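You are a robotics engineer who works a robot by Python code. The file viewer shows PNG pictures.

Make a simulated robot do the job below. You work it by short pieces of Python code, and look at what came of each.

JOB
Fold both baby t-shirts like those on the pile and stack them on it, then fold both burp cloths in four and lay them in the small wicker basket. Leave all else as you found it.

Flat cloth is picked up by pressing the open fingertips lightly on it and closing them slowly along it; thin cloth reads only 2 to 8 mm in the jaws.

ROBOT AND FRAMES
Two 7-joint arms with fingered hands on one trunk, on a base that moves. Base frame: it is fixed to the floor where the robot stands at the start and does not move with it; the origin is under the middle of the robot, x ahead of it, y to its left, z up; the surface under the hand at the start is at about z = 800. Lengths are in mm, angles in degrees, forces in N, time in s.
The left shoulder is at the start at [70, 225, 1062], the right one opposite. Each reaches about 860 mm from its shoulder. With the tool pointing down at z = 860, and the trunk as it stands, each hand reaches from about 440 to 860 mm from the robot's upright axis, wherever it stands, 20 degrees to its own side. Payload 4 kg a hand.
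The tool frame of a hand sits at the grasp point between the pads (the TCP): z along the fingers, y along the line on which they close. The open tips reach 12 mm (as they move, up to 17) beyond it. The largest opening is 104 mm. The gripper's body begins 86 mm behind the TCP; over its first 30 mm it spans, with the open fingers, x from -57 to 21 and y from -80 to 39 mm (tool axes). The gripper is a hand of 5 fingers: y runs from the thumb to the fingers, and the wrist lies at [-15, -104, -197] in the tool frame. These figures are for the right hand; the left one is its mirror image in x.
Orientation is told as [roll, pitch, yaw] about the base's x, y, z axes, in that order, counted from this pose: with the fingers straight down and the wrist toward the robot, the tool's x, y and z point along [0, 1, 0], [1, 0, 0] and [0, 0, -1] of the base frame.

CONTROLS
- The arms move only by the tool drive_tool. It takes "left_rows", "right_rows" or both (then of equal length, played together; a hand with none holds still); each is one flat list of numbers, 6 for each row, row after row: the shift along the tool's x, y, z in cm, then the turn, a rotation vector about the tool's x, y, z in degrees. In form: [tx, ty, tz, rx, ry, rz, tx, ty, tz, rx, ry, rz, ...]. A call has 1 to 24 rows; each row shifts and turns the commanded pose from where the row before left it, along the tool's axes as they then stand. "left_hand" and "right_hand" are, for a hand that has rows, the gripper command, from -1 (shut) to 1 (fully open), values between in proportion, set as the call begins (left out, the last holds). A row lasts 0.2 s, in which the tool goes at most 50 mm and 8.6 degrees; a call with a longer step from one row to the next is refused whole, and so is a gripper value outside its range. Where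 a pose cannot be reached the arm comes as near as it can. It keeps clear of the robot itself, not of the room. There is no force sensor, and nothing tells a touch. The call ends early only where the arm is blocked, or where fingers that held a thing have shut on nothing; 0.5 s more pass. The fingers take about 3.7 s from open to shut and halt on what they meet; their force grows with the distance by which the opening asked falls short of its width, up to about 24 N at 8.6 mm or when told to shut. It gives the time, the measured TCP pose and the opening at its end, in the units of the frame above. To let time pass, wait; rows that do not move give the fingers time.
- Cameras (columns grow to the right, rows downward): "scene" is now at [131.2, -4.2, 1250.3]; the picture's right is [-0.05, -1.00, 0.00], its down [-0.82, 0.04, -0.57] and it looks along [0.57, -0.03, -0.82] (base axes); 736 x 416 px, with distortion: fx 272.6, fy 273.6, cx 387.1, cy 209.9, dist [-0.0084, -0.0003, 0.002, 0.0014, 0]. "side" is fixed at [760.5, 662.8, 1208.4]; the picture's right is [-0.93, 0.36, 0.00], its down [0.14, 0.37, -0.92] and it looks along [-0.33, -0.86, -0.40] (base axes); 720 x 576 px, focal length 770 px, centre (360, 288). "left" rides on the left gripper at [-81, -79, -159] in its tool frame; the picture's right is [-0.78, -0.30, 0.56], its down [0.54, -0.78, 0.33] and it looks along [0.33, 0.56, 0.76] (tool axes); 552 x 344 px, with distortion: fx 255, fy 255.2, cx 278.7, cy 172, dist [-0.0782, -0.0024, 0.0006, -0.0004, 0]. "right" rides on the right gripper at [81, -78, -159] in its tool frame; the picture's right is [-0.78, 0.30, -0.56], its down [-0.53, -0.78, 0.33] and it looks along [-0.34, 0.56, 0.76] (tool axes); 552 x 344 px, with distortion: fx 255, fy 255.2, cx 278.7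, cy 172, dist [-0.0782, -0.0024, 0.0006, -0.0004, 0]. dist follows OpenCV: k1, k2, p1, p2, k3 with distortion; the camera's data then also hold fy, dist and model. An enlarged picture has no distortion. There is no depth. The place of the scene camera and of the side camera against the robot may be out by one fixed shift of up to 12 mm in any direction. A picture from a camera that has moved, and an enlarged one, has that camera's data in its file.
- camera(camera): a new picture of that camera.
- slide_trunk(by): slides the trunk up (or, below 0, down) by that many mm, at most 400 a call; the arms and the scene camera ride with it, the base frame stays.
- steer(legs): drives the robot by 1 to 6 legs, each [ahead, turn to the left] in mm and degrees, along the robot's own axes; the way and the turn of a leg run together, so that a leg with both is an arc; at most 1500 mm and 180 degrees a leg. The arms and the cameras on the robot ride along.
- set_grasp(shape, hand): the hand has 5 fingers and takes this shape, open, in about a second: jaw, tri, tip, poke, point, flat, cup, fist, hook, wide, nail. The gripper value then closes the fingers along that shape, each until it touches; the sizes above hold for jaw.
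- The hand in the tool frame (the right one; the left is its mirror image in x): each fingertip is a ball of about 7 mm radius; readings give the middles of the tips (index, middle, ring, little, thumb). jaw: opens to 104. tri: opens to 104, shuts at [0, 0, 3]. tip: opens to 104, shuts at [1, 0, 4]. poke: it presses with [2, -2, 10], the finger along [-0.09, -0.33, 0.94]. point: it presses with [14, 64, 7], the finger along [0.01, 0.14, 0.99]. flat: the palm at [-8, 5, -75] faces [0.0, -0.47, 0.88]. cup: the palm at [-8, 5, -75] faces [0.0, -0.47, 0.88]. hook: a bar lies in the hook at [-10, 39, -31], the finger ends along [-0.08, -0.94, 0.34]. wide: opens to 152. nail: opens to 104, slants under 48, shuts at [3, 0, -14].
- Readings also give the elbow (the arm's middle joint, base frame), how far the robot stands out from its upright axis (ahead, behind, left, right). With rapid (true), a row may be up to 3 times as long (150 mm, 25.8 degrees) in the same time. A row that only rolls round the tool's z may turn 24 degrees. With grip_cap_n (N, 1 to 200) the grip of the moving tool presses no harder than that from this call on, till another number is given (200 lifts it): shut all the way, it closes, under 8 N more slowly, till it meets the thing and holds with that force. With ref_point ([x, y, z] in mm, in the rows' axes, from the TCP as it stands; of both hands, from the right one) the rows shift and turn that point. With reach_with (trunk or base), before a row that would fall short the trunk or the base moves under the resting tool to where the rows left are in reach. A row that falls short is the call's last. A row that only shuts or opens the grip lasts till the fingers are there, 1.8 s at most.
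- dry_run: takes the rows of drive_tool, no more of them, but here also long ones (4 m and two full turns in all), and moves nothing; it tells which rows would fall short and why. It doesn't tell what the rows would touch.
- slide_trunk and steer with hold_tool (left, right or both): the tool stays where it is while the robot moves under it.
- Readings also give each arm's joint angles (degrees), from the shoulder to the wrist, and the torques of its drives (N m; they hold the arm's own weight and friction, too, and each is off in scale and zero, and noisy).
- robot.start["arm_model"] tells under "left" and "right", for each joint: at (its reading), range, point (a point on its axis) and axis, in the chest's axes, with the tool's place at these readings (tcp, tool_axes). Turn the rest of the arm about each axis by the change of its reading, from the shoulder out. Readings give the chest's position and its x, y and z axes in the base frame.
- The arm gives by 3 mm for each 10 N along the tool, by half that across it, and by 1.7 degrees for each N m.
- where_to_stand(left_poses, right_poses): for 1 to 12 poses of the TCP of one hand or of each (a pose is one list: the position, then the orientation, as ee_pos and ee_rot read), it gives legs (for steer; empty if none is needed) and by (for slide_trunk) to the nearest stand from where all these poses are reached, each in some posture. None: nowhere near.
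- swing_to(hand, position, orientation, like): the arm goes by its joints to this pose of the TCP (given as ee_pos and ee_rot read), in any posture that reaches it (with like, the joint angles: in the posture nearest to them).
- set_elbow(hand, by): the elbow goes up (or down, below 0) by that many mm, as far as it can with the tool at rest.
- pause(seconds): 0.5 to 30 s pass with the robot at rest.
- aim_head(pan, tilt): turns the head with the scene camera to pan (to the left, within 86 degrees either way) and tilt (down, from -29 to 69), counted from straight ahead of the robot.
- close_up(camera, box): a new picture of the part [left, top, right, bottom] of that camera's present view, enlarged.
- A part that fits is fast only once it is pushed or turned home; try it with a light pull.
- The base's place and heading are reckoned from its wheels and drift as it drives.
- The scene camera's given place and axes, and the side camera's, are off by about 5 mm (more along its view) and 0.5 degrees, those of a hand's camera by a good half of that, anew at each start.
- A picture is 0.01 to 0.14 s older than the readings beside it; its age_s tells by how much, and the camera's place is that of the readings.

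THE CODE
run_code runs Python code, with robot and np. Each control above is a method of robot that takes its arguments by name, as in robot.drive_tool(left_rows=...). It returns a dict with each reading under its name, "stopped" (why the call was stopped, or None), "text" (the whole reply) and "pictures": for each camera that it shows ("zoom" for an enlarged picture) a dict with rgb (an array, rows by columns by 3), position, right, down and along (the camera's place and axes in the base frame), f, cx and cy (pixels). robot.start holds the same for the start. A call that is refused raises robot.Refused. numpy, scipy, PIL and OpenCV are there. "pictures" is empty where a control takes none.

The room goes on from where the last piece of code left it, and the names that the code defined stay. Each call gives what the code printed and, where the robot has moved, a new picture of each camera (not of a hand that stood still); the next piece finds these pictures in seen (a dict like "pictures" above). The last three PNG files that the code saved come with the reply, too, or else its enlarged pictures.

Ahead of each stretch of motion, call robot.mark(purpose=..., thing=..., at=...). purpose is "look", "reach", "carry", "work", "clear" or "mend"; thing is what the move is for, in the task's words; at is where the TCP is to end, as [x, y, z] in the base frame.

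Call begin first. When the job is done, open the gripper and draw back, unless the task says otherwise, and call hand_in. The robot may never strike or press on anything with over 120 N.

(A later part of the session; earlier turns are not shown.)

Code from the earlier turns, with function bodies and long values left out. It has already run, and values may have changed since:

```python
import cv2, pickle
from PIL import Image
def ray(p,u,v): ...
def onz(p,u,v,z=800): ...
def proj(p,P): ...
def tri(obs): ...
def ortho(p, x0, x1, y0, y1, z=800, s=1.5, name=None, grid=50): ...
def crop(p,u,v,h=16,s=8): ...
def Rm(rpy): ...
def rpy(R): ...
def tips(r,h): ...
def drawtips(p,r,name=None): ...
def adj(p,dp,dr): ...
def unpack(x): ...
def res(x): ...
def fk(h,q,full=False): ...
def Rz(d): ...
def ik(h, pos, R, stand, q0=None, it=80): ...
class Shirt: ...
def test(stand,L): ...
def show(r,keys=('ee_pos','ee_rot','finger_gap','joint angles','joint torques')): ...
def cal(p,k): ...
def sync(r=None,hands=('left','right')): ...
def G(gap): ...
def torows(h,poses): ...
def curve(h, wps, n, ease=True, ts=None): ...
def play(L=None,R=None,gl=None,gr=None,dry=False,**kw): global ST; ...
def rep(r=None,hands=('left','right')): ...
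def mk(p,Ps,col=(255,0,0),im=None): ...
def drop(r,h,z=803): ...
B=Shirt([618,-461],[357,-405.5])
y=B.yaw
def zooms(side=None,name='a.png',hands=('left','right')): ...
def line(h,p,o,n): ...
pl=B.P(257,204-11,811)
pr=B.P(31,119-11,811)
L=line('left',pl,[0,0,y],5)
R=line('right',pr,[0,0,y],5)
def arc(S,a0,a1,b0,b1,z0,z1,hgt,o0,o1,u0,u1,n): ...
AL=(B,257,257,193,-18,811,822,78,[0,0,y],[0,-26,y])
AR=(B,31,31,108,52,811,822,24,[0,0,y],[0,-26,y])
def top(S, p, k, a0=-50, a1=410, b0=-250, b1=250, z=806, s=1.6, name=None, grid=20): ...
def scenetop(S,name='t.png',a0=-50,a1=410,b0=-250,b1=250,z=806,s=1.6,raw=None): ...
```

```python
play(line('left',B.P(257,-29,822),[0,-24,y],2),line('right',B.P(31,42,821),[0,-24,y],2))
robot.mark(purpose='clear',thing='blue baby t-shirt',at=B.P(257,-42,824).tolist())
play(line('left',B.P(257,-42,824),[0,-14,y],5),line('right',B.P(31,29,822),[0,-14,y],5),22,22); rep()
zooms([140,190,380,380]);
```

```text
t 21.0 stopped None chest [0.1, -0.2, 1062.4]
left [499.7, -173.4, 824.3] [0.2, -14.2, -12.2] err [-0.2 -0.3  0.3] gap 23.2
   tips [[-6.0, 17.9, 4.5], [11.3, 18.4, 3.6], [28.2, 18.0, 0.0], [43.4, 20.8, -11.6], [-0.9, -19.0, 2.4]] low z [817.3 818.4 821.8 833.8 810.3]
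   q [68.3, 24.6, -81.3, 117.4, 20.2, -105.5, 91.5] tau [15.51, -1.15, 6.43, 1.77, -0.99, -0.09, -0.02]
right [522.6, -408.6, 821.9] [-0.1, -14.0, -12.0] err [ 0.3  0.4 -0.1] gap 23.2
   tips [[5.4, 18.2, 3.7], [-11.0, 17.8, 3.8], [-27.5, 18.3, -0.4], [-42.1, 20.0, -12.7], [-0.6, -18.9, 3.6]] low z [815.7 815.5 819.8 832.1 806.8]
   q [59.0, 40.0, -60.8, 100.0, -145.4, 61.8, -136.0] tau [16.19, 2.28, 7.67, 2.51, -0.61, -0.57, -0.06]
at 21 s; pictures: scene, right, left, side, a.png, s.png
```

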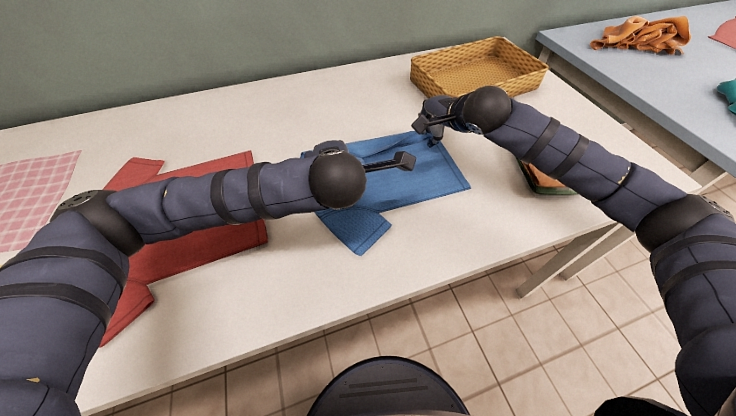

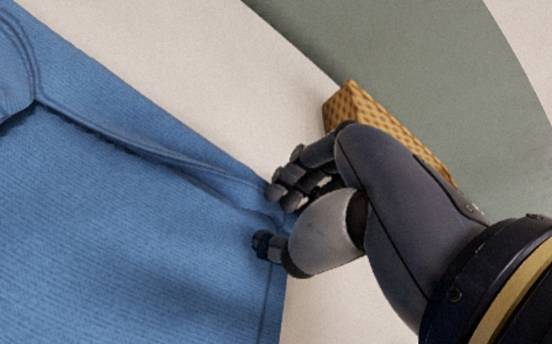

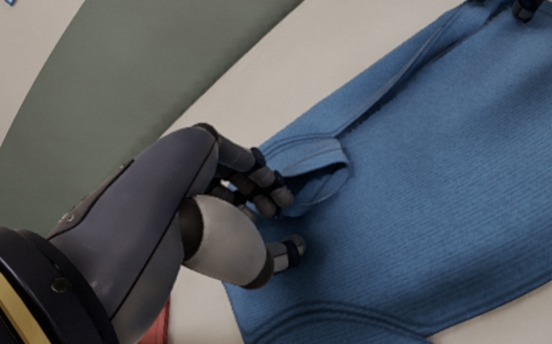

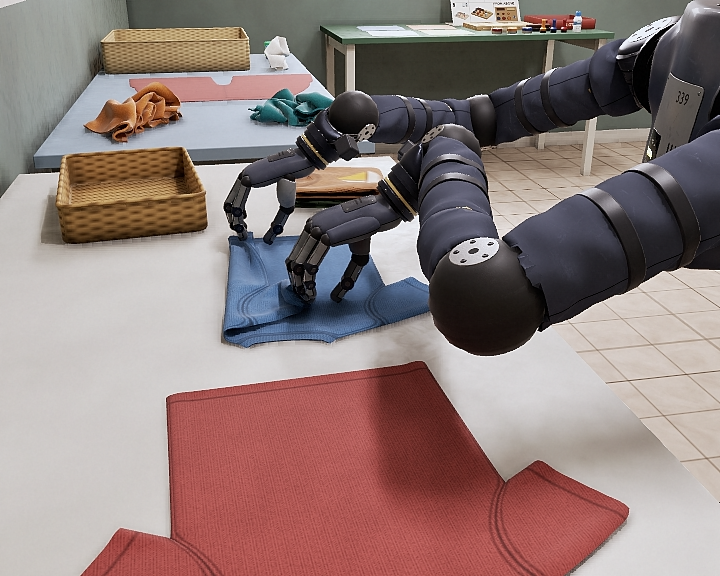

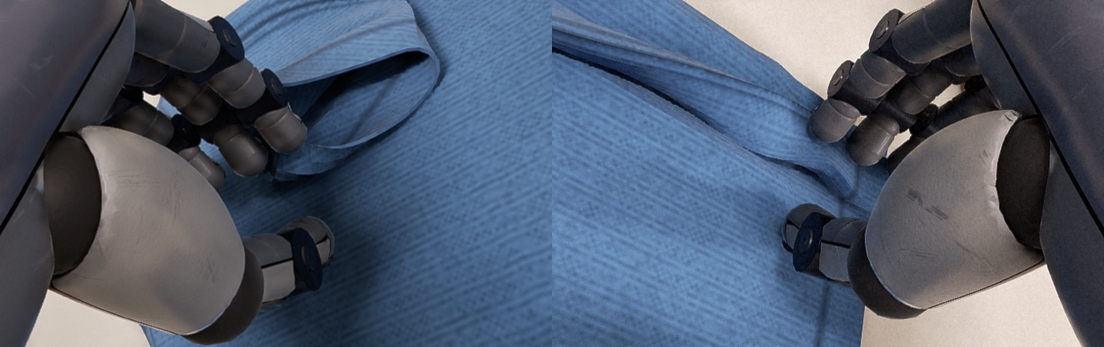

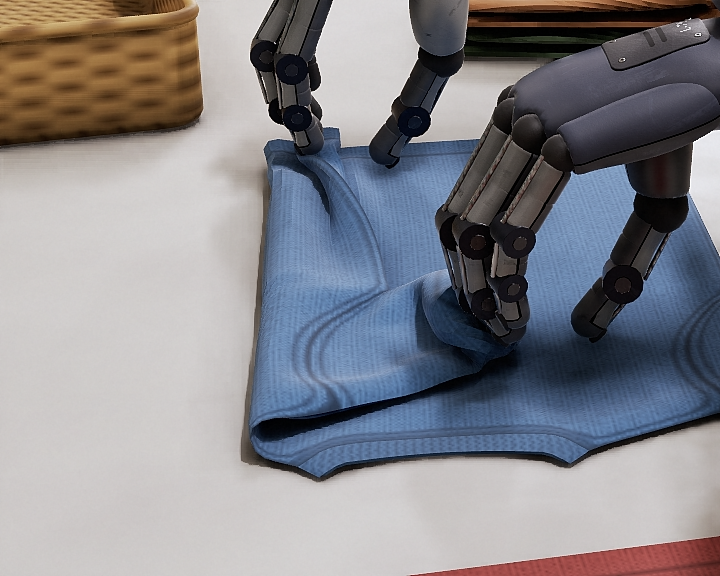

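```python
robot.mark(purpose='reach',thing='blue baby t-shirt, near sleeve and hem corner',at=B.P(258,-196,850).tolist())
L=curve('left',[(B.P(257,-62,824),[0,-2,y]),(B.P(257,-90,832),[0,3,y]),(B.P(258,-140,860),[0,2,y]),(B.P(260,-196,860),[0,0,y])],14,ts=[0,.25,.5,.75,1])
R=curve('right',[(B.P(31,9,823),[0,-2,y]),(B.P(31,-18,829),[0,3,y]),(B.P(31,-65,858),[0,2,y]),(B.P(31,-116,860),[0,0,y])],14,ts=[0,.25,.5,.75,1])
print(play(L,R,dry=True))
play(L,R,27,24); rep()
z=robot.close_up(camera='side',box=[190,190,470,380])['pictures']['zoom'];Image.fromarray(z['rgb']).save('s.png')
scenetop(B);
```

```text
every row is in reach
left fingertips at the last pose, as now bent (base frame): [[366.0, -148.0, 856.0], [371.0, -132.0, 856.0], [373.0, -115.0, 860.0], [379.0, -101.0, 872.0], [331.0, -135.0, 857.0]]
right fingertips at the last pose, as now bent (base frame): [[399.0, -376.0, 856.0], [396.0, -393.0, 856.0], [392.0, -409.0, 860.0], [391.0, -424.0, 872.0], [362.0, -375.0, 857.0]]
t 24.4 stopped None chest [0.3, -0.3, 1062.5]
left [350.4, -138.4, 860.3] [-0.2, 0.1, -11.9] err [ 0.5 -0.2  0.3] gap 27.7
   tips [[-6.2, 21.7, 3.9], [12.0, 20.8, 3.5], [28.6, 20.3, -0.4], [42.3, 24.2, -12.3], [-0.1, -22.3, 3.0]] low z [849.4 849.7 853.6 865.4 850.3]
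   q [92.0, 16.8, -92.6, 133.4, 60.6, -110.1, 125.4] tau [13.63, -0.41, 6.04, -0.02, -0.59, -0.37, -0.06]
right [380.0, -378.6, 860.7] [-0.1, 0.2, -11.8] err [-0.5  0.2  0.7] gap 24.3
   tips [[5.1, 18.3, 4.2], [-11.3, 19.5, 4.7], [-26.8, 19.2, 0.2], [-43.4, 21.2, -13.1], [-0.5, -20.2, 2.7]] low z [849.4 849.  853.5 866.8 851.1]
   q [61.5, 53.0, -57.0, 123.8, -127.1, 82.8, -131.5] tau [13.43, 2.39, 6.77, 1.07, -0.65, -0.49, -0.09]
at 24 s; pictures: scene, right, left, side, s.png, t.png
```

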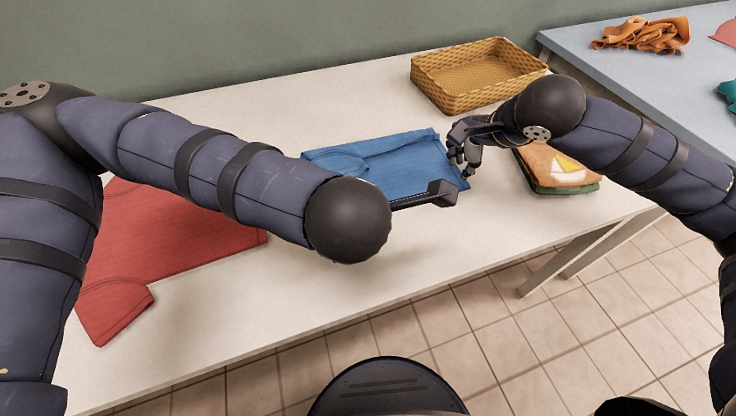

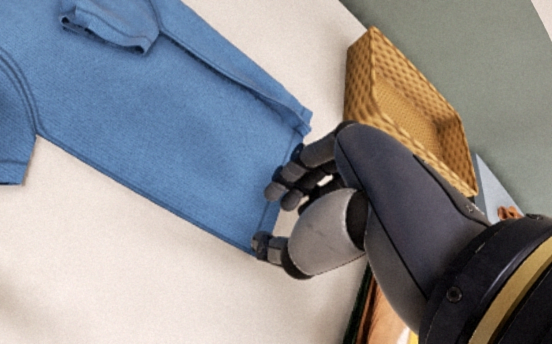

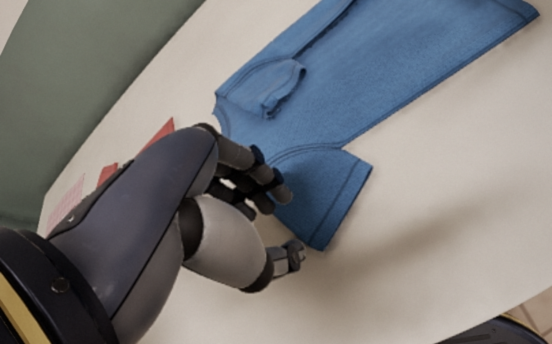

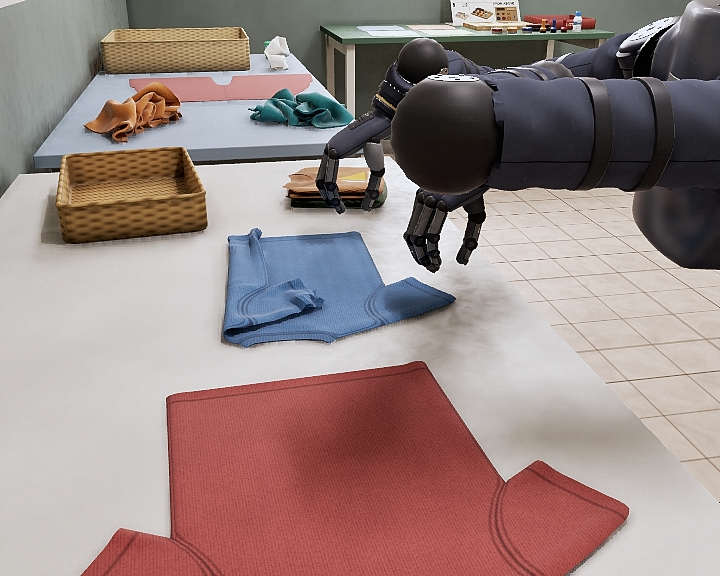

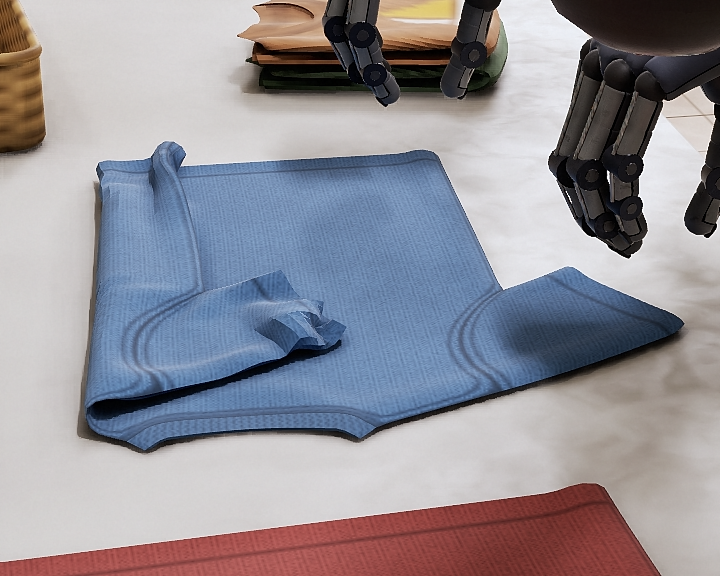

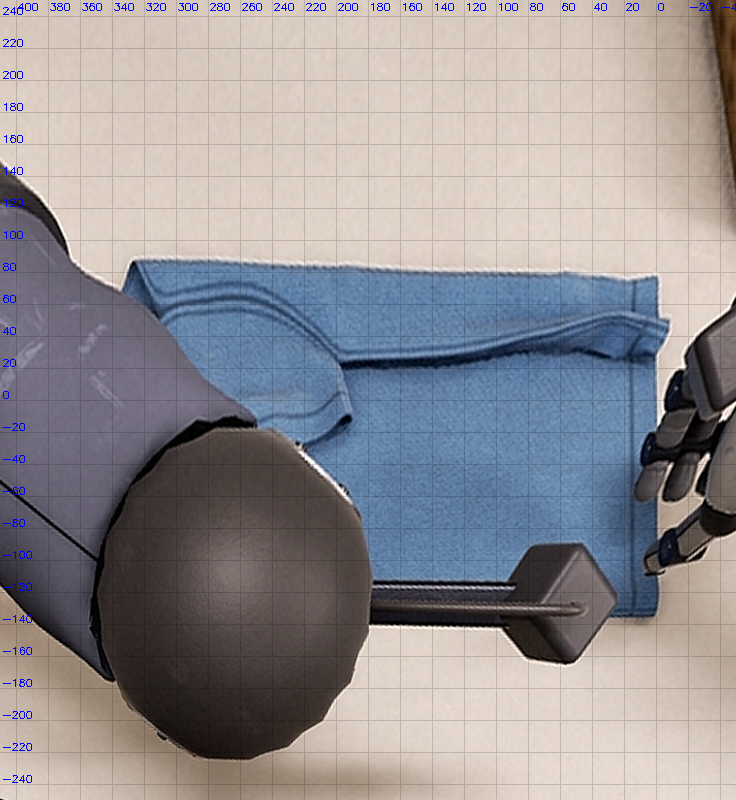

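```python
def Z(cam,box,name=None):
    z=robot.close_up(camera=cam,box=box)['pictures']['zoom']
    if name: Image.fromarray(z['rgb']).save(name)
    return z
a=Z('side',[215,215,335,311]); b=Z('side',[240,260,360,356])
Image.fromarray(np.hstack([a['rgb'],b['rgb']])).save('a.png')
c=Z('right',[220,70,340,150]); d=Z('right',[50,0,170,80]); e=Z('left',[215,45,335,125]); f=Z('scene',[380,110,470,170])
Image.fromarray(np.vstack([np.hstack([c['rgb'],d['rgb']]),np.hstack([e['rgb'],cv2.resize(f['rgb'],(552,344))])])).save('b.png')
```

```text
Traceback (most recent call last):
  File "code18", line 8, in <module>
    Image.fromarray(np.vstack([np.hstack([c['rgb'],d['rgb']]),np.hstack([e['rgb'],cv2.resize(f['rgb'],(552,344))])])).save('b.png')
                                                              ~~~~~~~~~^^^^^^^^^^^^^^^^^^^^^^^^^^^^^^^^^^^^^^^^^^^
ValueError: all the input array dimensions except for the concatenation axis must match exactly, but along dimension 0, the array at index 0 has size 347 and the array at index 1 has size 344
at 24 s; pictures: a.png
```

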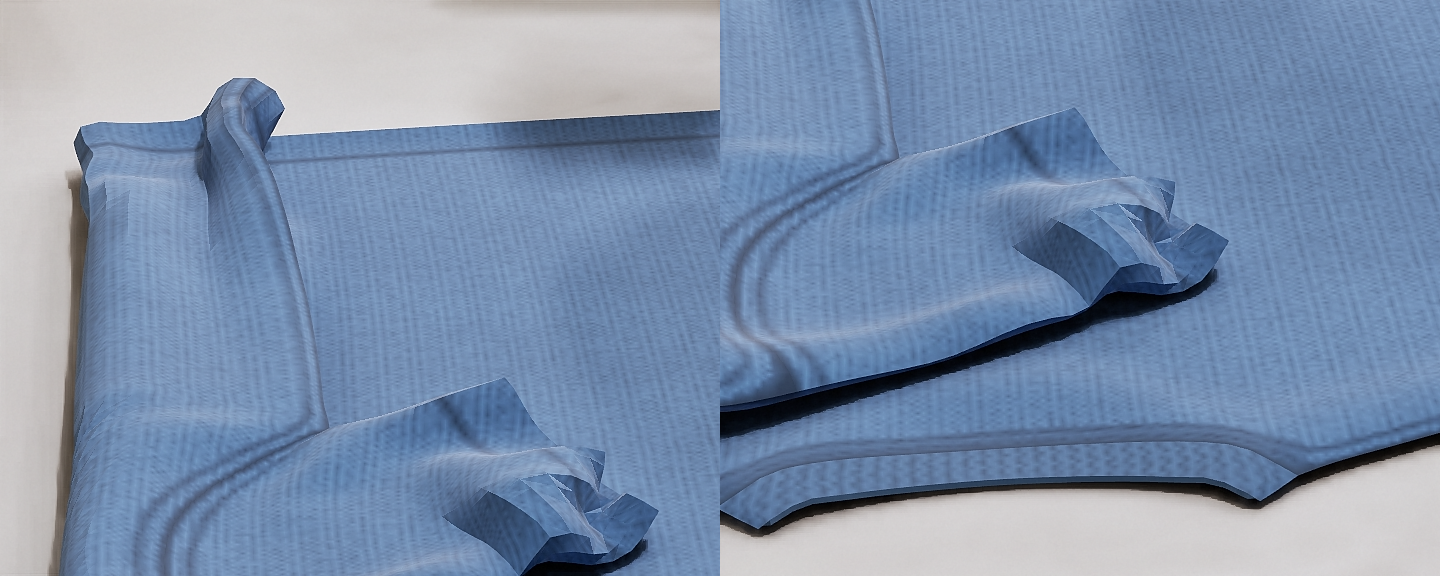

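```python
def mont(ims,name,cols=2,w=600):
    ims=[(i['rgb'] if isinstance(i,dict) else i) for i in ims]
    ims=[cv2.resize(i,(w,int(i.shape[0]*w/i.shape[1])),interpolation=cv2.INTER_CUBIC) for i in ims]
    rows=[]
    for k in range(0,len(ims),cols):
        rr=ims[k:k+cols]; H=max(i.shape[0] for i in rr)
        row=np.zeros((H,w*cols,3),np.uint8)
        for j,i in enumerate(rr): row[:i.shape[0],j*w:(j+1)*w]=i
        rows.append(row)
    Image.fromarray(np.vstack(rows)).save(name)
mont([c,d,e,f],'b.png')
print(B.ab(onz(cal(seen['left'],'left'),322,251,805)),B.ab(onz(cal(seen['left'],'left'),372,166,805)),B.ab(onz(cal(seen['left'],'left'),541,14,805)))
a=top(B,seen['left'],'left',s=1.4);b=top(B,seen['right'],'right',s=1.4);Image.fromarray(np.hstack([a,b])).save('t.png')
```

```text
[ 263.24122605 -213.29011301] [ 188.64602028 -167.5965777 ] [  -5.02792003 -133.82559475]
at 24 s; pictures: b.png, t.png
```

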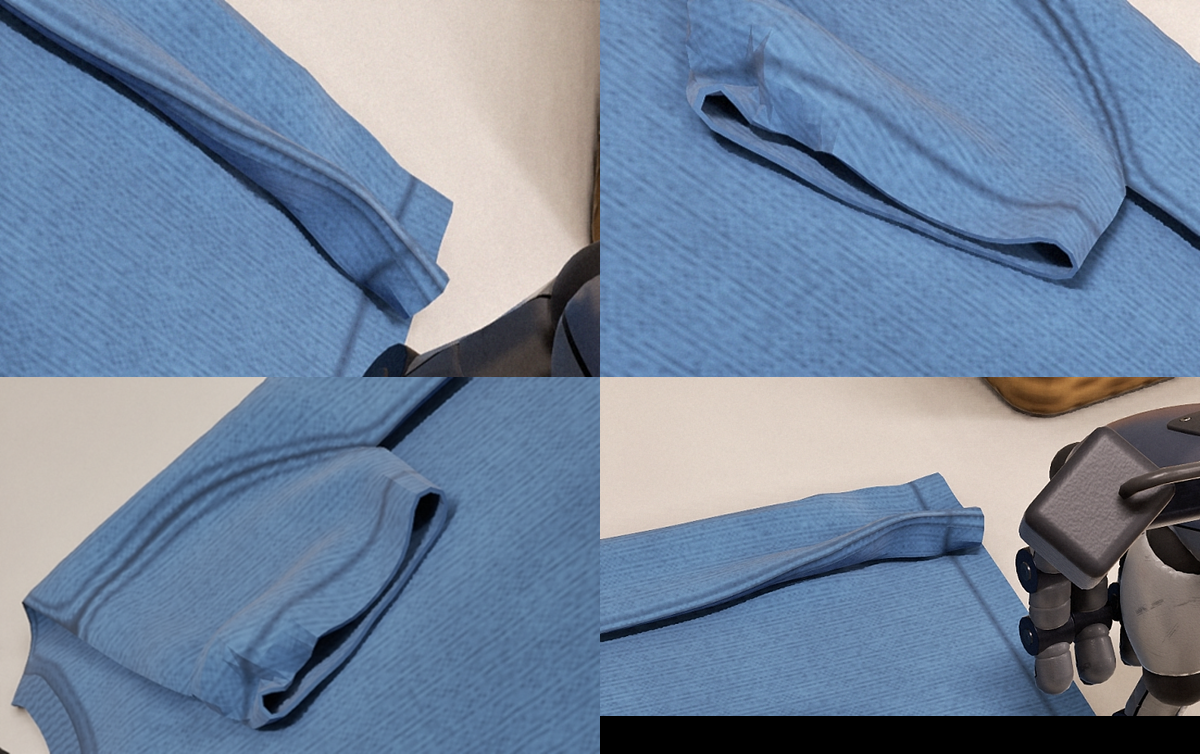

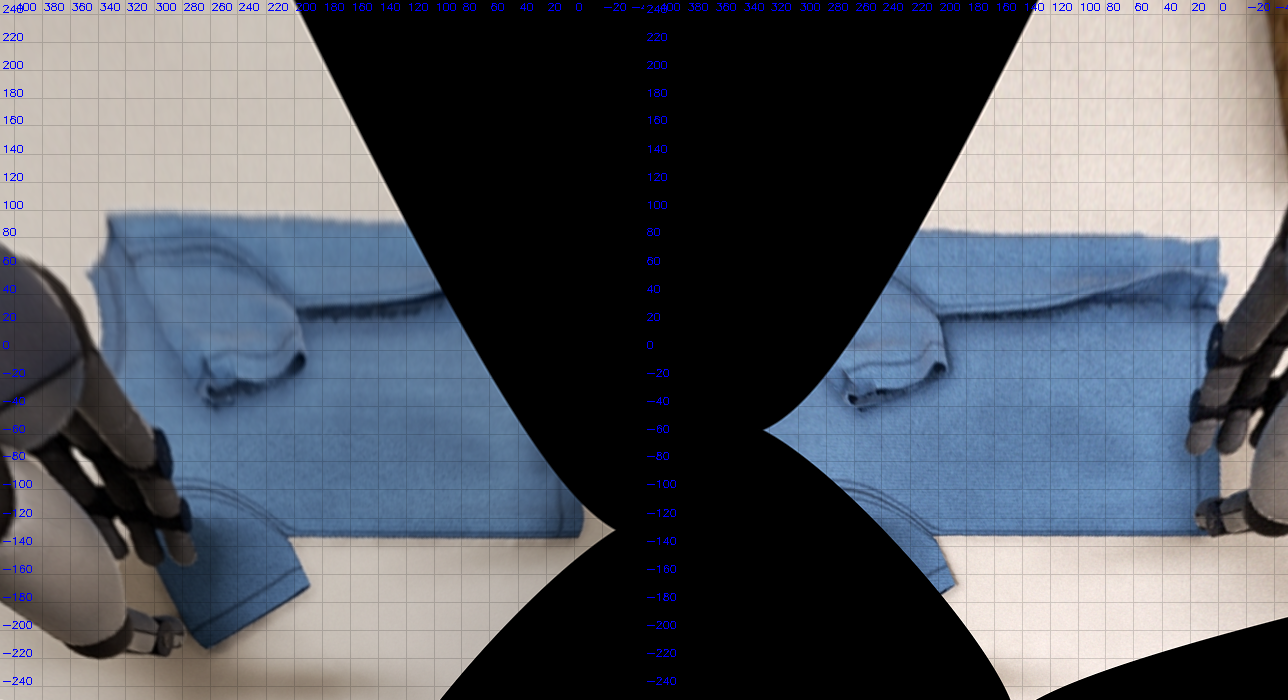

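```python
pl=B.P(258,-210-8+16,813); pr=B.P(28,-133-8+16,813)
robot.mark(purpose='reach',thing='blue baby t-shirt, near sleeve and hem corner',at=pl.tolist())
L=curve('left',[(pl,[0,-5,y])],7); R=curve('right',[(pr,[0,-5,y])],7)
print(play(L,R,dry=True))
play(L,R,18,18); rep()
zooms([340,200,500,330]);
```

```text
every row is in reach
left fingertips at the last pose, as now bent (base frame): [[363.0, -150.0, 811.0], [367.0, -133.0, 811.0], [370.0, -116.0, 815.0], [374.0, -102.0, 827.0], [322.0, -135.0, 808.0]]
right fingertips at the last pose, as now bent (base frame): [[391.0, -378.0, 811.0], [388.0, -394.0, 811.0], [384.0, -410.0, 815.0], [382.0, -426.0, 827.0], [352.0, -375.0, 809.0]]
t 26.2 stopped None chest [-0.1, -0.0, 1062.7]
left [343.7, -139.0, 813.8] [0.1, -4.9, -11.8] err [ 0.1 -0.1  0.8] gap 16.3
   tips [[-5.9, 16.6, 3.6], [10.9, 15.4, 3.7], [28.3, 16.3, -0.1], [43.0, 18.6, -11.3], [-0.2, -16.0, 2.6]] low z [804.6 804.4 808.3 819.7 802.8]
   q [94.2, 10.9, -106.7, 133.7, 53.4, -106.7, 136.0] tau [12.34, -0.72, 4.71, 0.07, -0.43, -0.3, -0.05]
right [371.5, -379.5, 813.7] [-0.1, -5.0, -11.8] err [0.4 0.4 0.7] gap 16.0
   tips [[6.5, 15.7, 3.9], [-10.9, 16.1, 4.2], [-27.4, 15.5, -0.9], [-43.4, 19.0, -11.7], [0.2, -16.8, 2.9]] low z [804.2 803.9 809.  820.1 802.3]
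   q [52.6, 57.2, -59.5, 127.5, -139.1, 72.9, -127.8] tau [10.65, 4.59, 6.64, 1.87, -0.64, -0.49, -0.08]
at 26 s; pictures: scene, right, left, side, a.png, s.png
```

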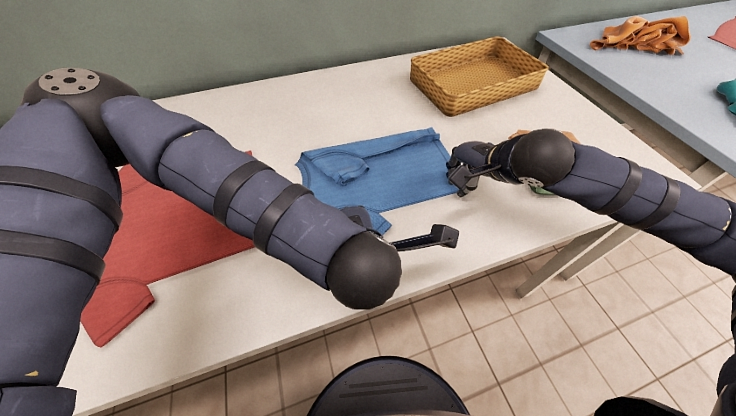

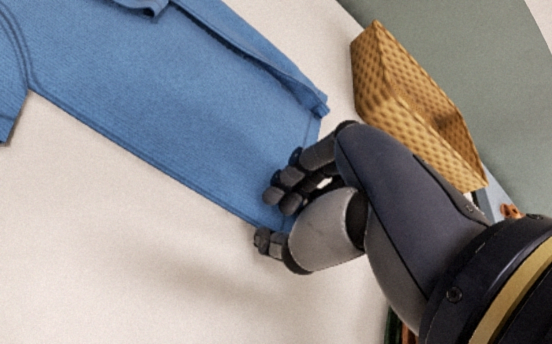

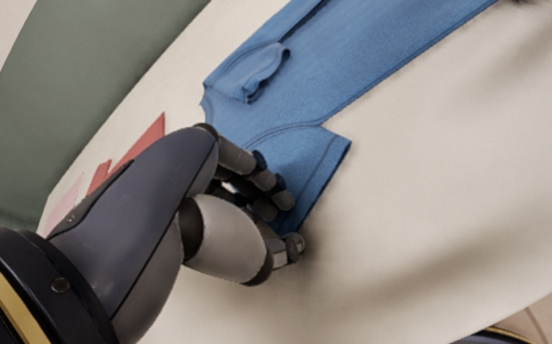

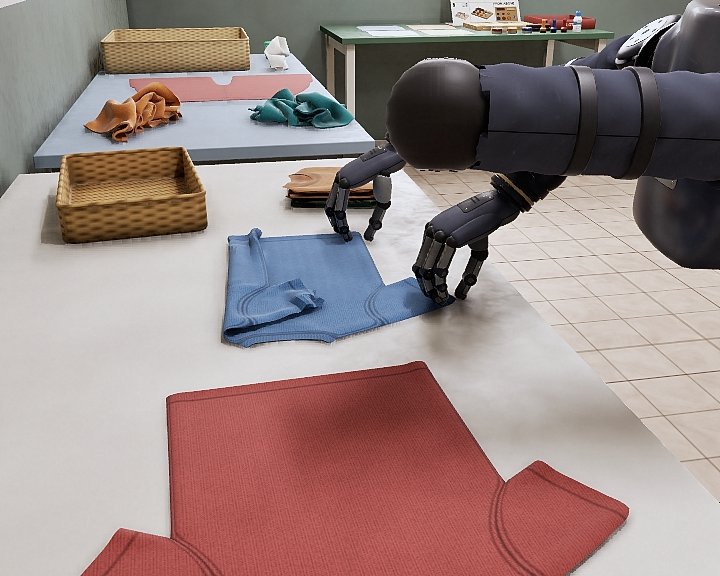

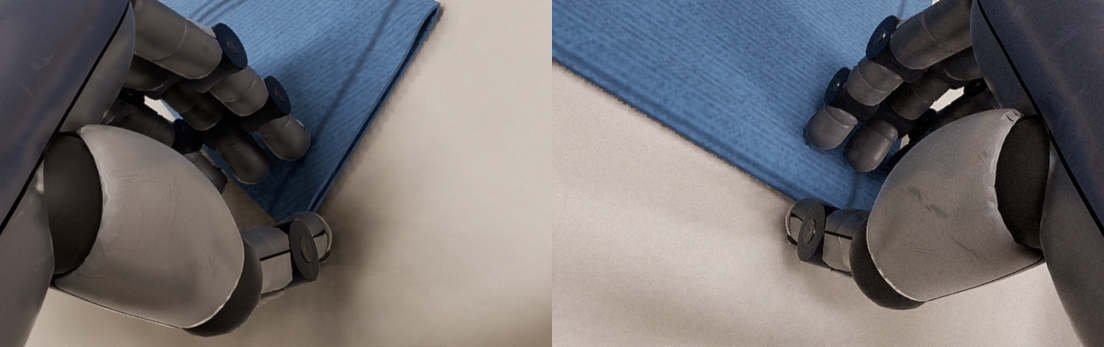

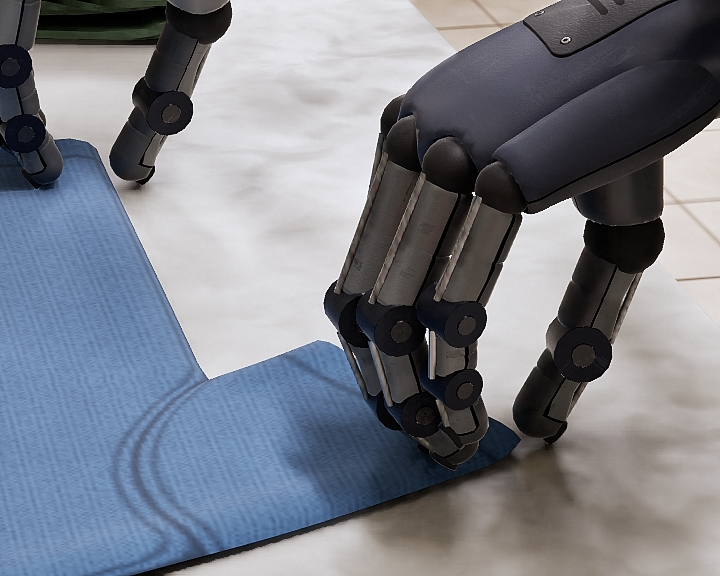

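```python
pl=B.P(258,-197,812.3); pr=B.P(28,-120,812.3)
robot.mark(purpose='work',thing='fold near side of blue baby t-shirt in',at=B.P(258,55,830).tolist())
L=line('left',pl,[0,-5,y],3); R=line('right',pr,[0,-5,y],3)
play(L+L[-1:]*3,R+R[-1:]*3,0,0,grip_cap_n=8); rep()
a=Z('side',[340,200,500,330],'s0.png')
AL=(B,258,258,-197,55,812.3,830,88,[0,-5,y],[0,24,y]); AR=(B,28,28,-120,-26,812.3,822,30,[0,-5,y],[0,24,y])
play(arc(*AL,0,.3125,5),arc(*AR,0,.3125,5)); rep()
zooms([300,170,500,330]);
```

```text
t 28.0 stopped None chest [-0.2, -0.0, 1062.6]
left [348.0, -140.1, 812.7] [0.2, -4.9, -11.8] err [-0.5 -0.2  0.4] gap 0.0
   tips [[-6.1, 3.3, 5.3], [11.3, 0.0, 3.3], [28.3, 0.5, -0.4], [43.0, 1.7, -11.9], [1.7, -4.5, 2.5]] low z [800.7 802.5 806.2 817.9 802.8]
   q [94.2, 11.4, -106.9, 133.2, 52.9, -106.1, 135.2] tau [12.91, -1.09, 4.91, 0.92, -0.39, -0.5, 0.02]
right [375.7, -380.0, 812.9] [-0.1, -4.9, -11.7] err [-0.2  0.9  0.6] gap 0.0
   tips [[7.2, 3.5, 4.4], [-11.3, 2.6, 4.3], [-26.7, -1.4, -0.3], [-42.3, 2.0, -11.9], [-0.9, -2.9, 3.6]] low z [801.8 801.9 806.1 818.  802.1]
   q [52.9, 56.5, -59.6, 126.6, -139.1, 72.8, -128.2] tau [10.81, 4.44, 6.75, 1.75, -0.73, -0.54, -0.07]
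t 29.6 stopped None chest [-0.3, -0.4, 1061.2]
left [403.0, -152.6, 889.6] [-0.3, 4.1, -11.9] err [-0.2 -1.   0.2] gap 0.0
   tips [[-6.1, 3.3, 5.3], [11.3, 2.5, 3.5], [28.6, 4.3, 0.0], [42.8, 6.6, -11.7], [0.4, -6.4, 2.1]] low z [877.1 878.9 882.1 893.6 881. ]
   q [104.7, 22.8, -97.3, 124.5, 70.3, -94.5, 114.5] tau [14.39, -0.57, 6.67, -0.65, -0.74, -0.19, -0.01]
right [396.5, -385.0, 839.7] [-0.1, 3.8, -11.8] err [0.1 0.2 0.3] gap 0.0
   tips [[7.5, 5.2, 3.6], [-11.3, 2.6, 4.3], [-26.4, 2.9, -0.1], [-41.8, 5.5, -11.6], [-0.3, -4.5, 3.0]] low z [828.8 828.3 832.7 844.  830. ]
   q [61.8, 49.8, -58.8, 117.2, -126.3, 82.5, -134.5] tau [13.38, 3.02, 7.24, 1.91, -0.69, -0.56, -0.02]
at 32 s; pictures: scene, right, left, side, s0.png, a.png, s.png
```

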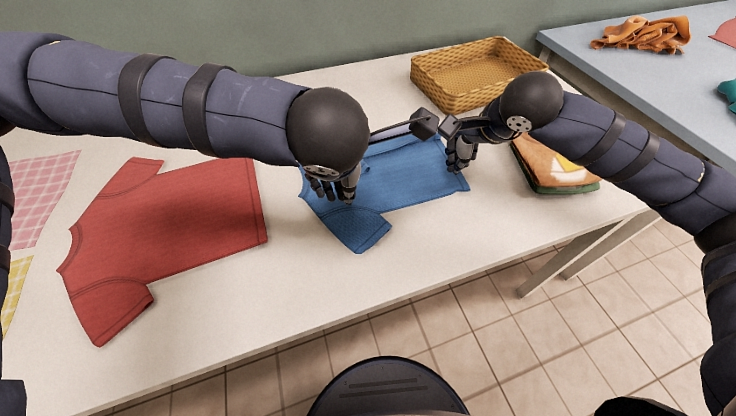

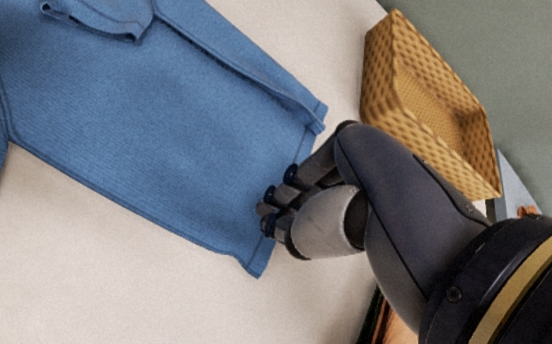

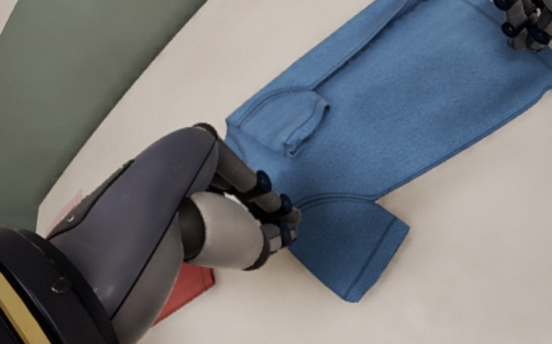

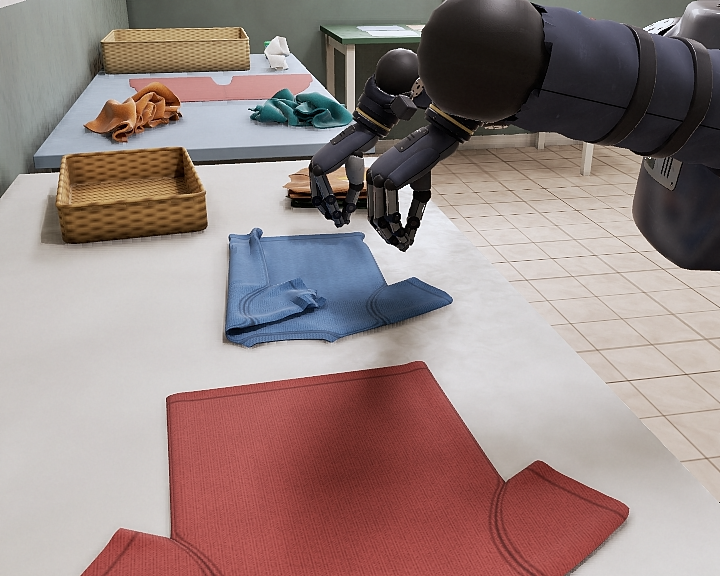

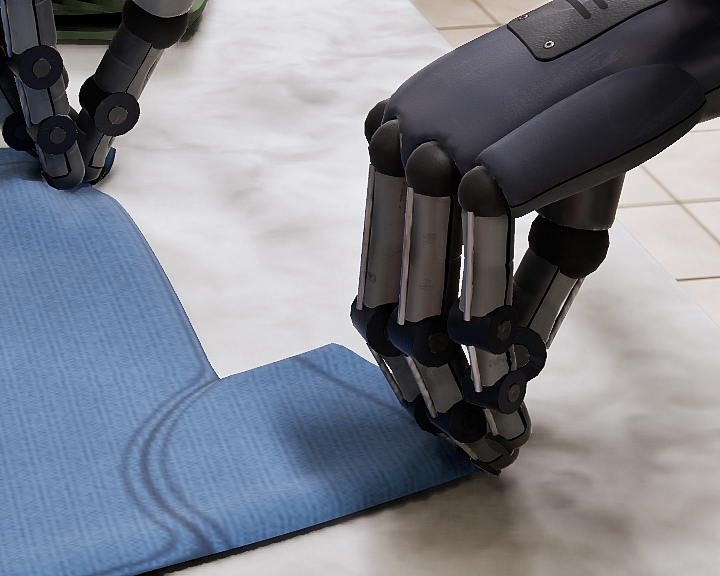

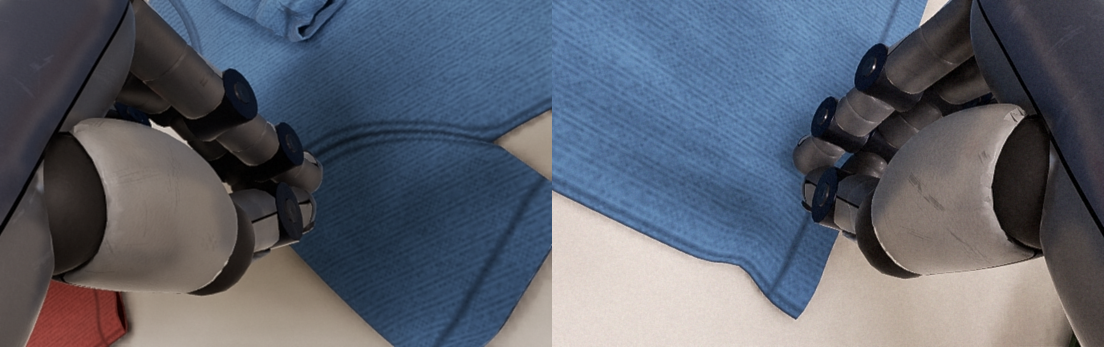

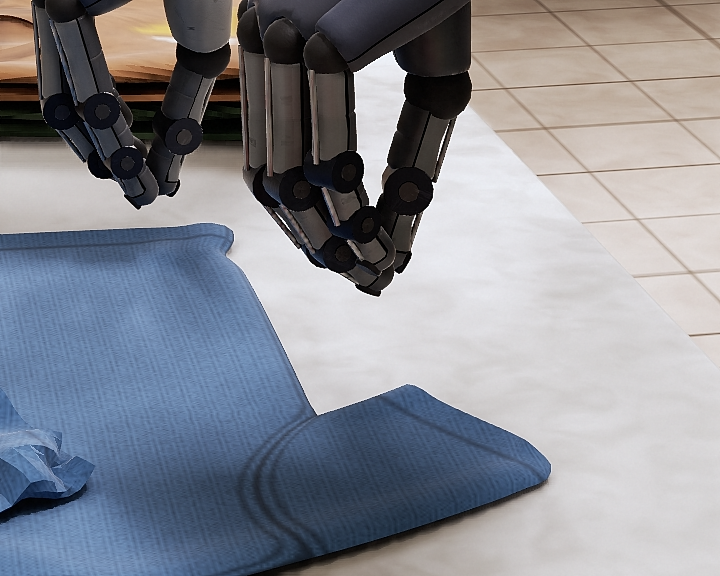

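```python
cl=cal(seen['left'],'left');cr=cal(seen['right'],'right')
print('sleeve tip',B.ab(onz(cl,353,302,805)),B.ab(onz(cl,409,228,805)),'hem',B.ab(onz(cr,258,278,805)),B.ab(onz(cr,230,254,805)),B.ab(onz(cr,120,203,805)))
a=top(B,seen['left'],'left',s=1.4);b=top(B,seen['right'],'right',s=1.4);Image.fromarray(np.hstack([a,b])).save('t.png')
```

```text
sleeve tip [ 264.84031408 -209.68217614] [ 189.17155727 -173.82678007] hem [   3.17215444 -137.85064254] [  34.39317865 -130.77238564] [ 123.43148846 -135.13604675]
at 32 s; pictures: t.png
```

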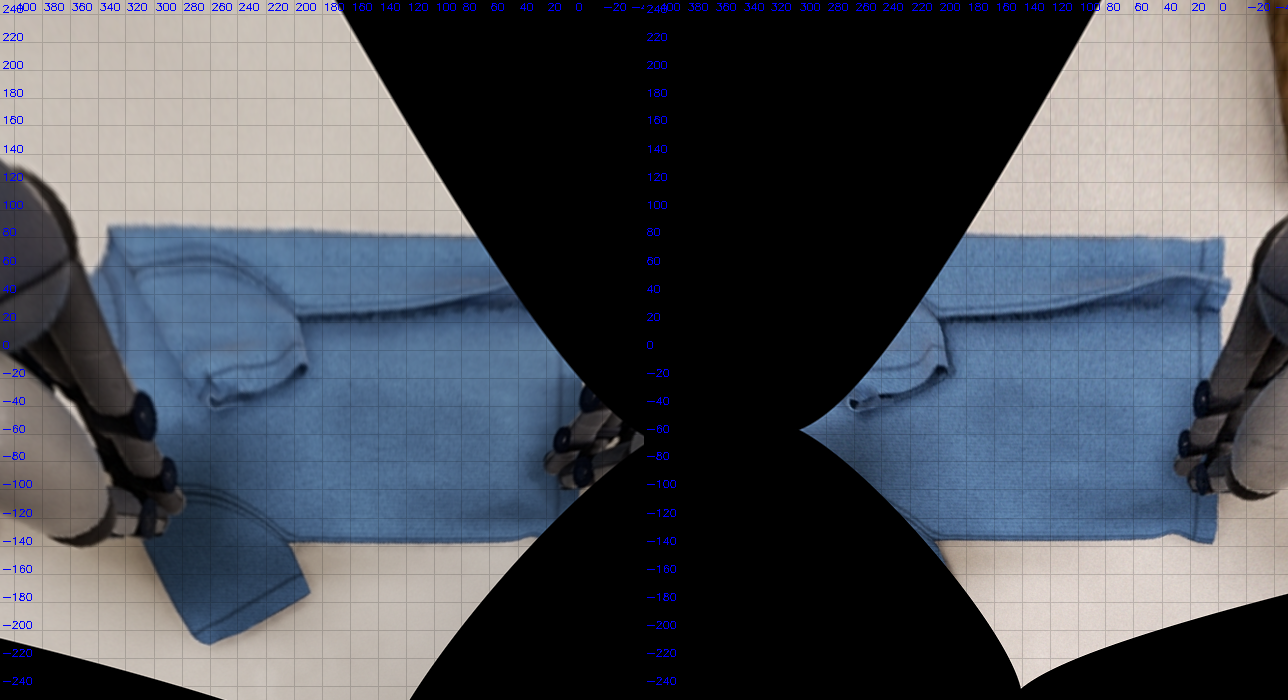

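```python
pl=B.P(260,-192,811); pr=B.P(30,-116,811)
robot.mark(purpose='mend',thing='grip near side of blue baby t-shirt anew',at=pl.tolist())
L=curve('left',[(B.P(260,-187,835),[0,0,y]),(pl,[0,-2,y])],9,ts=[0,.62,1]); R=curve('right',[(B.P(30,-114,828),[0,0,y]),(pr,[0,-2,y])],9,ts=[0,.62,1])
play(L,R,30,30,grip_cap_n=200); rep()
L=line('left',B.P(260,-184,810.5),[0,-2,y],5); R=line('right',B.P(30,-108,810.5),[0,-2,y],5)
play(L+L[-1:]*2,R+R[-1:]*2,0,0); rep()
a=Z('side',[340,200,500,330],'s0.png')
robot.mark(purpose='work',thing='fold near side of blue baby t-shirt in',at=B.P(260,46,830).tolist())
AL=(B,260,260,-184,46,810.5,830,82,[0,-2,y],[0,24,y]); AR=(B,30,30,-108,-34,810.5,822,26,[0,-2,y],[0,24,y])
play(arc(*AL,0,.1875,3),arc(*AR,0,.1875,3)); rep()
zooms([320,180,500,330]);
```

```text
t 34.6 stopped None chest [0.1, 0.1, 1063.6]
left [353.7, -139.9, 812.8] [-0.1, -1.8, -11.9] err [-0.1 -0.9  1.8] gap 28.9
   tips [[-6.0, 21.3, 3.9], [10.4, 22.8, 3.7], [27.4, 22.8, -0.3], [41.3, 23.7, -12.4], [0.3, -21.8, 2.4]] low z [802.6 802.8 806.8 818.9 802.7]
   q [97.1, 13.4, -108.0, 132.4, 55.8, -100.3, 133.8] tau [12.35, -1.16, 4.99, 0.9, -0.27, -0.26, 0.02]
right [380.8, -379.1, 812.2] [0.0, -1.8, -11.7] err [0.5 0.7 1.2] gap 31.2
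   tips [[6.2, 21.1, 4.4], [-11.4, 22.0, 3.5], [-28.4, 22.5, -0.4], [-43.1, 24.1, -13.0], [0.3, -23.0, 2.8]] low z [801.5 802.4 806.3 819.  801.7]
   q [54.9, 54.4, -60.1, 123.9, -135.7, 75.2, -129.9] tau [10.31, 4.1, 5.72, 1.81, -0.43, -0.37, -0.03]
t 36.5 stopped None chest [-0.8, 0.6, 1063.5]
left [360.5, -141.1, 812.9] [-0.2, -1.9, -11.9] err [-1.1 -0.4  2.4] gap 0.0
   tips [[-8.9, 3.1, 3.4], [11.7, 0.8, 3.4], [28.6, 0.4, 0.7], [43.7, 1.9, -12.1], [-0.5, -8.0, 4.6]] low z [802.6 802.5 805.1 817.9 801. ]
   q [97.2, 14.3, -108.2, 131.7, 55.2, -99.4, 132.5] tau [12.38, 0.04, 4.22, 0.15, -0.36, -0.06, -0.07]
right [388.0, -380.2, 813.3] [0.0, -2.1, -11.7] err [-0.1  1.2  2.8] gap 0.0
   tips [[6.4, 1.0, 4.0], [-11.7, 2.5, 3.6], [-27.9, -0.8, -0.1], [-42.5, 1.8, -11.8], [-0.5, -10.0, 4.1]] low z [802.3 802.8 806.4 818.2 801.8]
   q [55.4, 53.5, -60.2, 122.4, -135.7, 74.9, -130.4] tau [10.41, 3.69, 5.04, 0.76, -0.42, 0.09, -0.16]
t 38.0 stopped None chest [0.1, -0.1, 1060.6]
left [380.6, -144.8, 857.8] [0.2, 2.8, -12.0] err [ 0.  -0.1  0.1] gap 0.0
   tips [[-8.4, 4.5, 5.1], [9.6, -0.5, 3.0], [28.6, 0.4, 0.7], [43.7, 1.9, -12.1], [1.1, -2.4, 2.2]] low z [845.5 847.9 850.2 862.9 848.7]
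   q [102.8, 19.9, -101.3, 128.7, 66.1, -95.5, 122.2] tau [13.76, -1.05, 5.8, -0.53, -0.71, -0.31, 0.04]
right [394.0, -381.8, 825.9] [0.3, 2.8, -11.8] err [-0.2  0.9 -0. ] gap 0.0
   tips [[6.5, -0.9, 2.9], [-12.0, 3.2, 3.9], [-27.9, -0.8, -0.1], [-42.5, 1.8, -11.8], [-3.6, 1.2, 1.0]] low z [816.1 814.8 818.9 830.4 817.8]
   q [59.8, 50.7, -59.5, 118.4, -128.5, 80.2, -133.3] tau [13.39, 3.12, 7.29, 1.78, -0.69, -0.54, -0.03]
at 40 s; pictures: scene, right, left, side, s0.png, a.png, s.png
```

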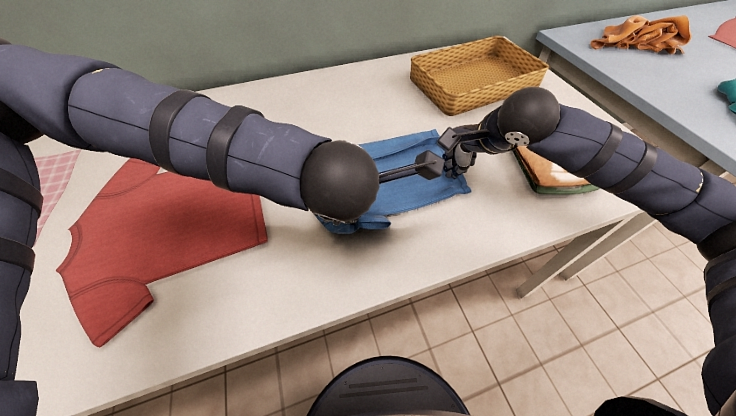

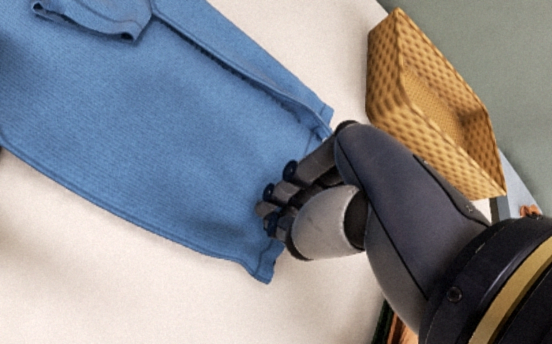

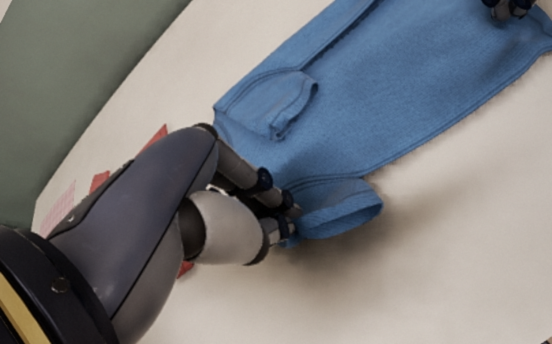

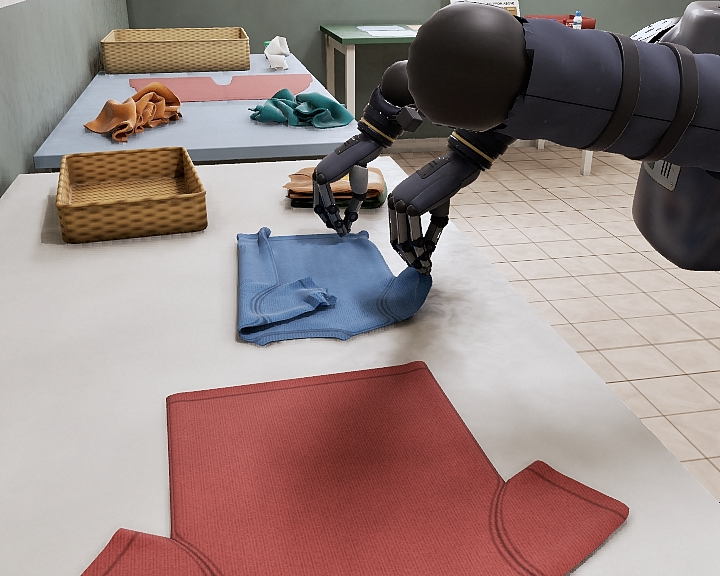

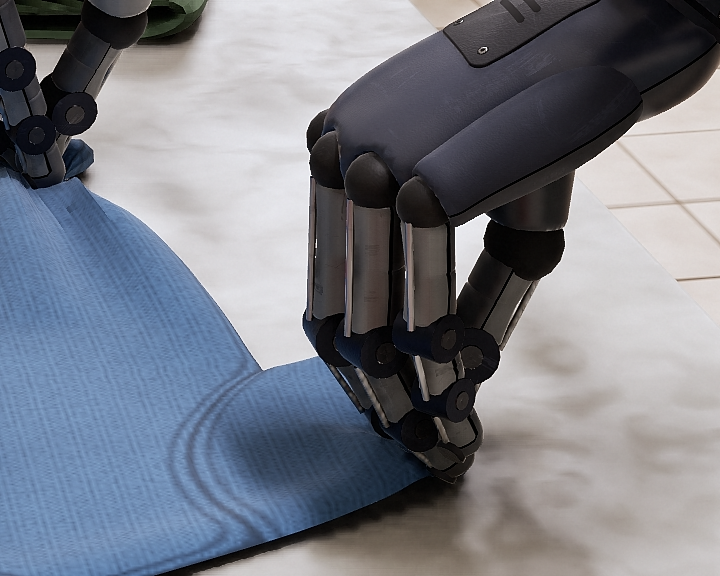

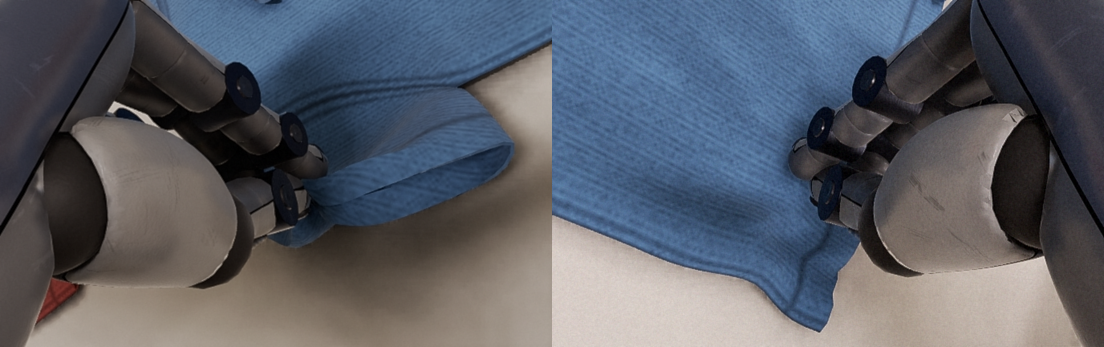

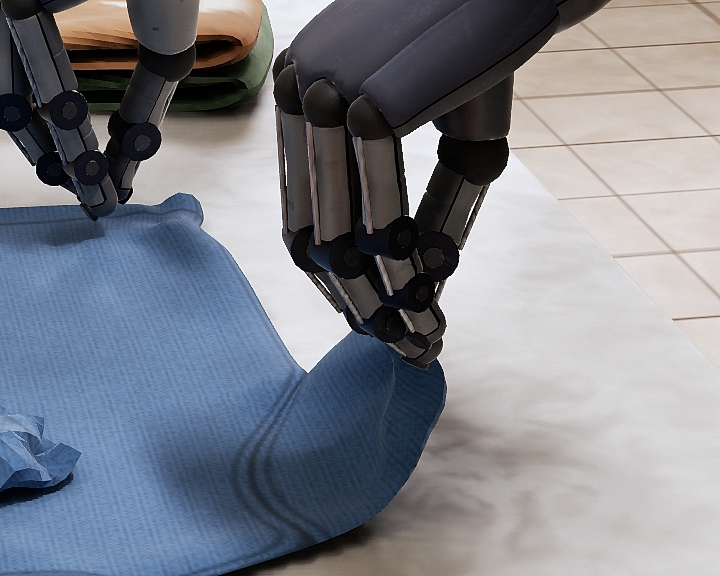

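```python
robot.mark(purpose='mend',thing='grip near hem corner of blue baby t-shirt anew',at=B.P(36,-132,832).tolist())
L=curve('left',[(B.P(260,-125,900),[0,6,y]),(B.P(260,-80,922),[0,10,y])],7)
R=curve('right',[(B.P(36,-132,832),[0,-2,y])],7)
play(L,R,0,40); rep()
a=Z('side',[300,190,460,318]); b=Z('right',[130,150,330,300]); c=Z('left',[352,0,552,200]); d=Z('scene',[370,140,490,230]); mont([a,b,c,d],'a.png')
```

```text
t 43.0 stopped None chest [0.2, -0.3, 1063.1]
left [463.6, -162.9, 921.5] [0.1, 10.1, -12.1] err [ 0.3 -0.6 -0.5] gap 0.0
   tips [[-8.4, 4.5, 5.1], [9.6, -0.5, 3.0], [28.6, 0.4, 0.7], [43.7, 1.9, -12.1], [1.1, -2.4, 2.2]] low z [908.7 911.7 913.8 926.2 912.8]
   q [106.1, 26.5, -95.2, 110.7, 77.5, -90.2, 97.0] tau [15.82, -1.11, 6.82, -1.18, -0.74, -0.13, 0.03]
right [365.7, -370.4, 831.2] [-0.3, -2.1, -11.8] err [-0.2  0.2 -0.8] gap 39.5
   tips [[6.0, 26.3, 3.4], [-10.7, 27.4, 3.9], [-27.9, 26.9, 1.1], [-42.9, 29.9, -11.7], [0.2, -28.4, 2.7]] low z [821.7 821.4 824.2 837.2 820.5]
   q [56.4, 55.7, -59.2, 128.3, -134.1, 78.5, -127.8] tau [11.53, 3.93, 7.3, 1.71, -0.69, -0.54, 0.0]
at 43 s; pictures: scene, right, left, side, a.png
```

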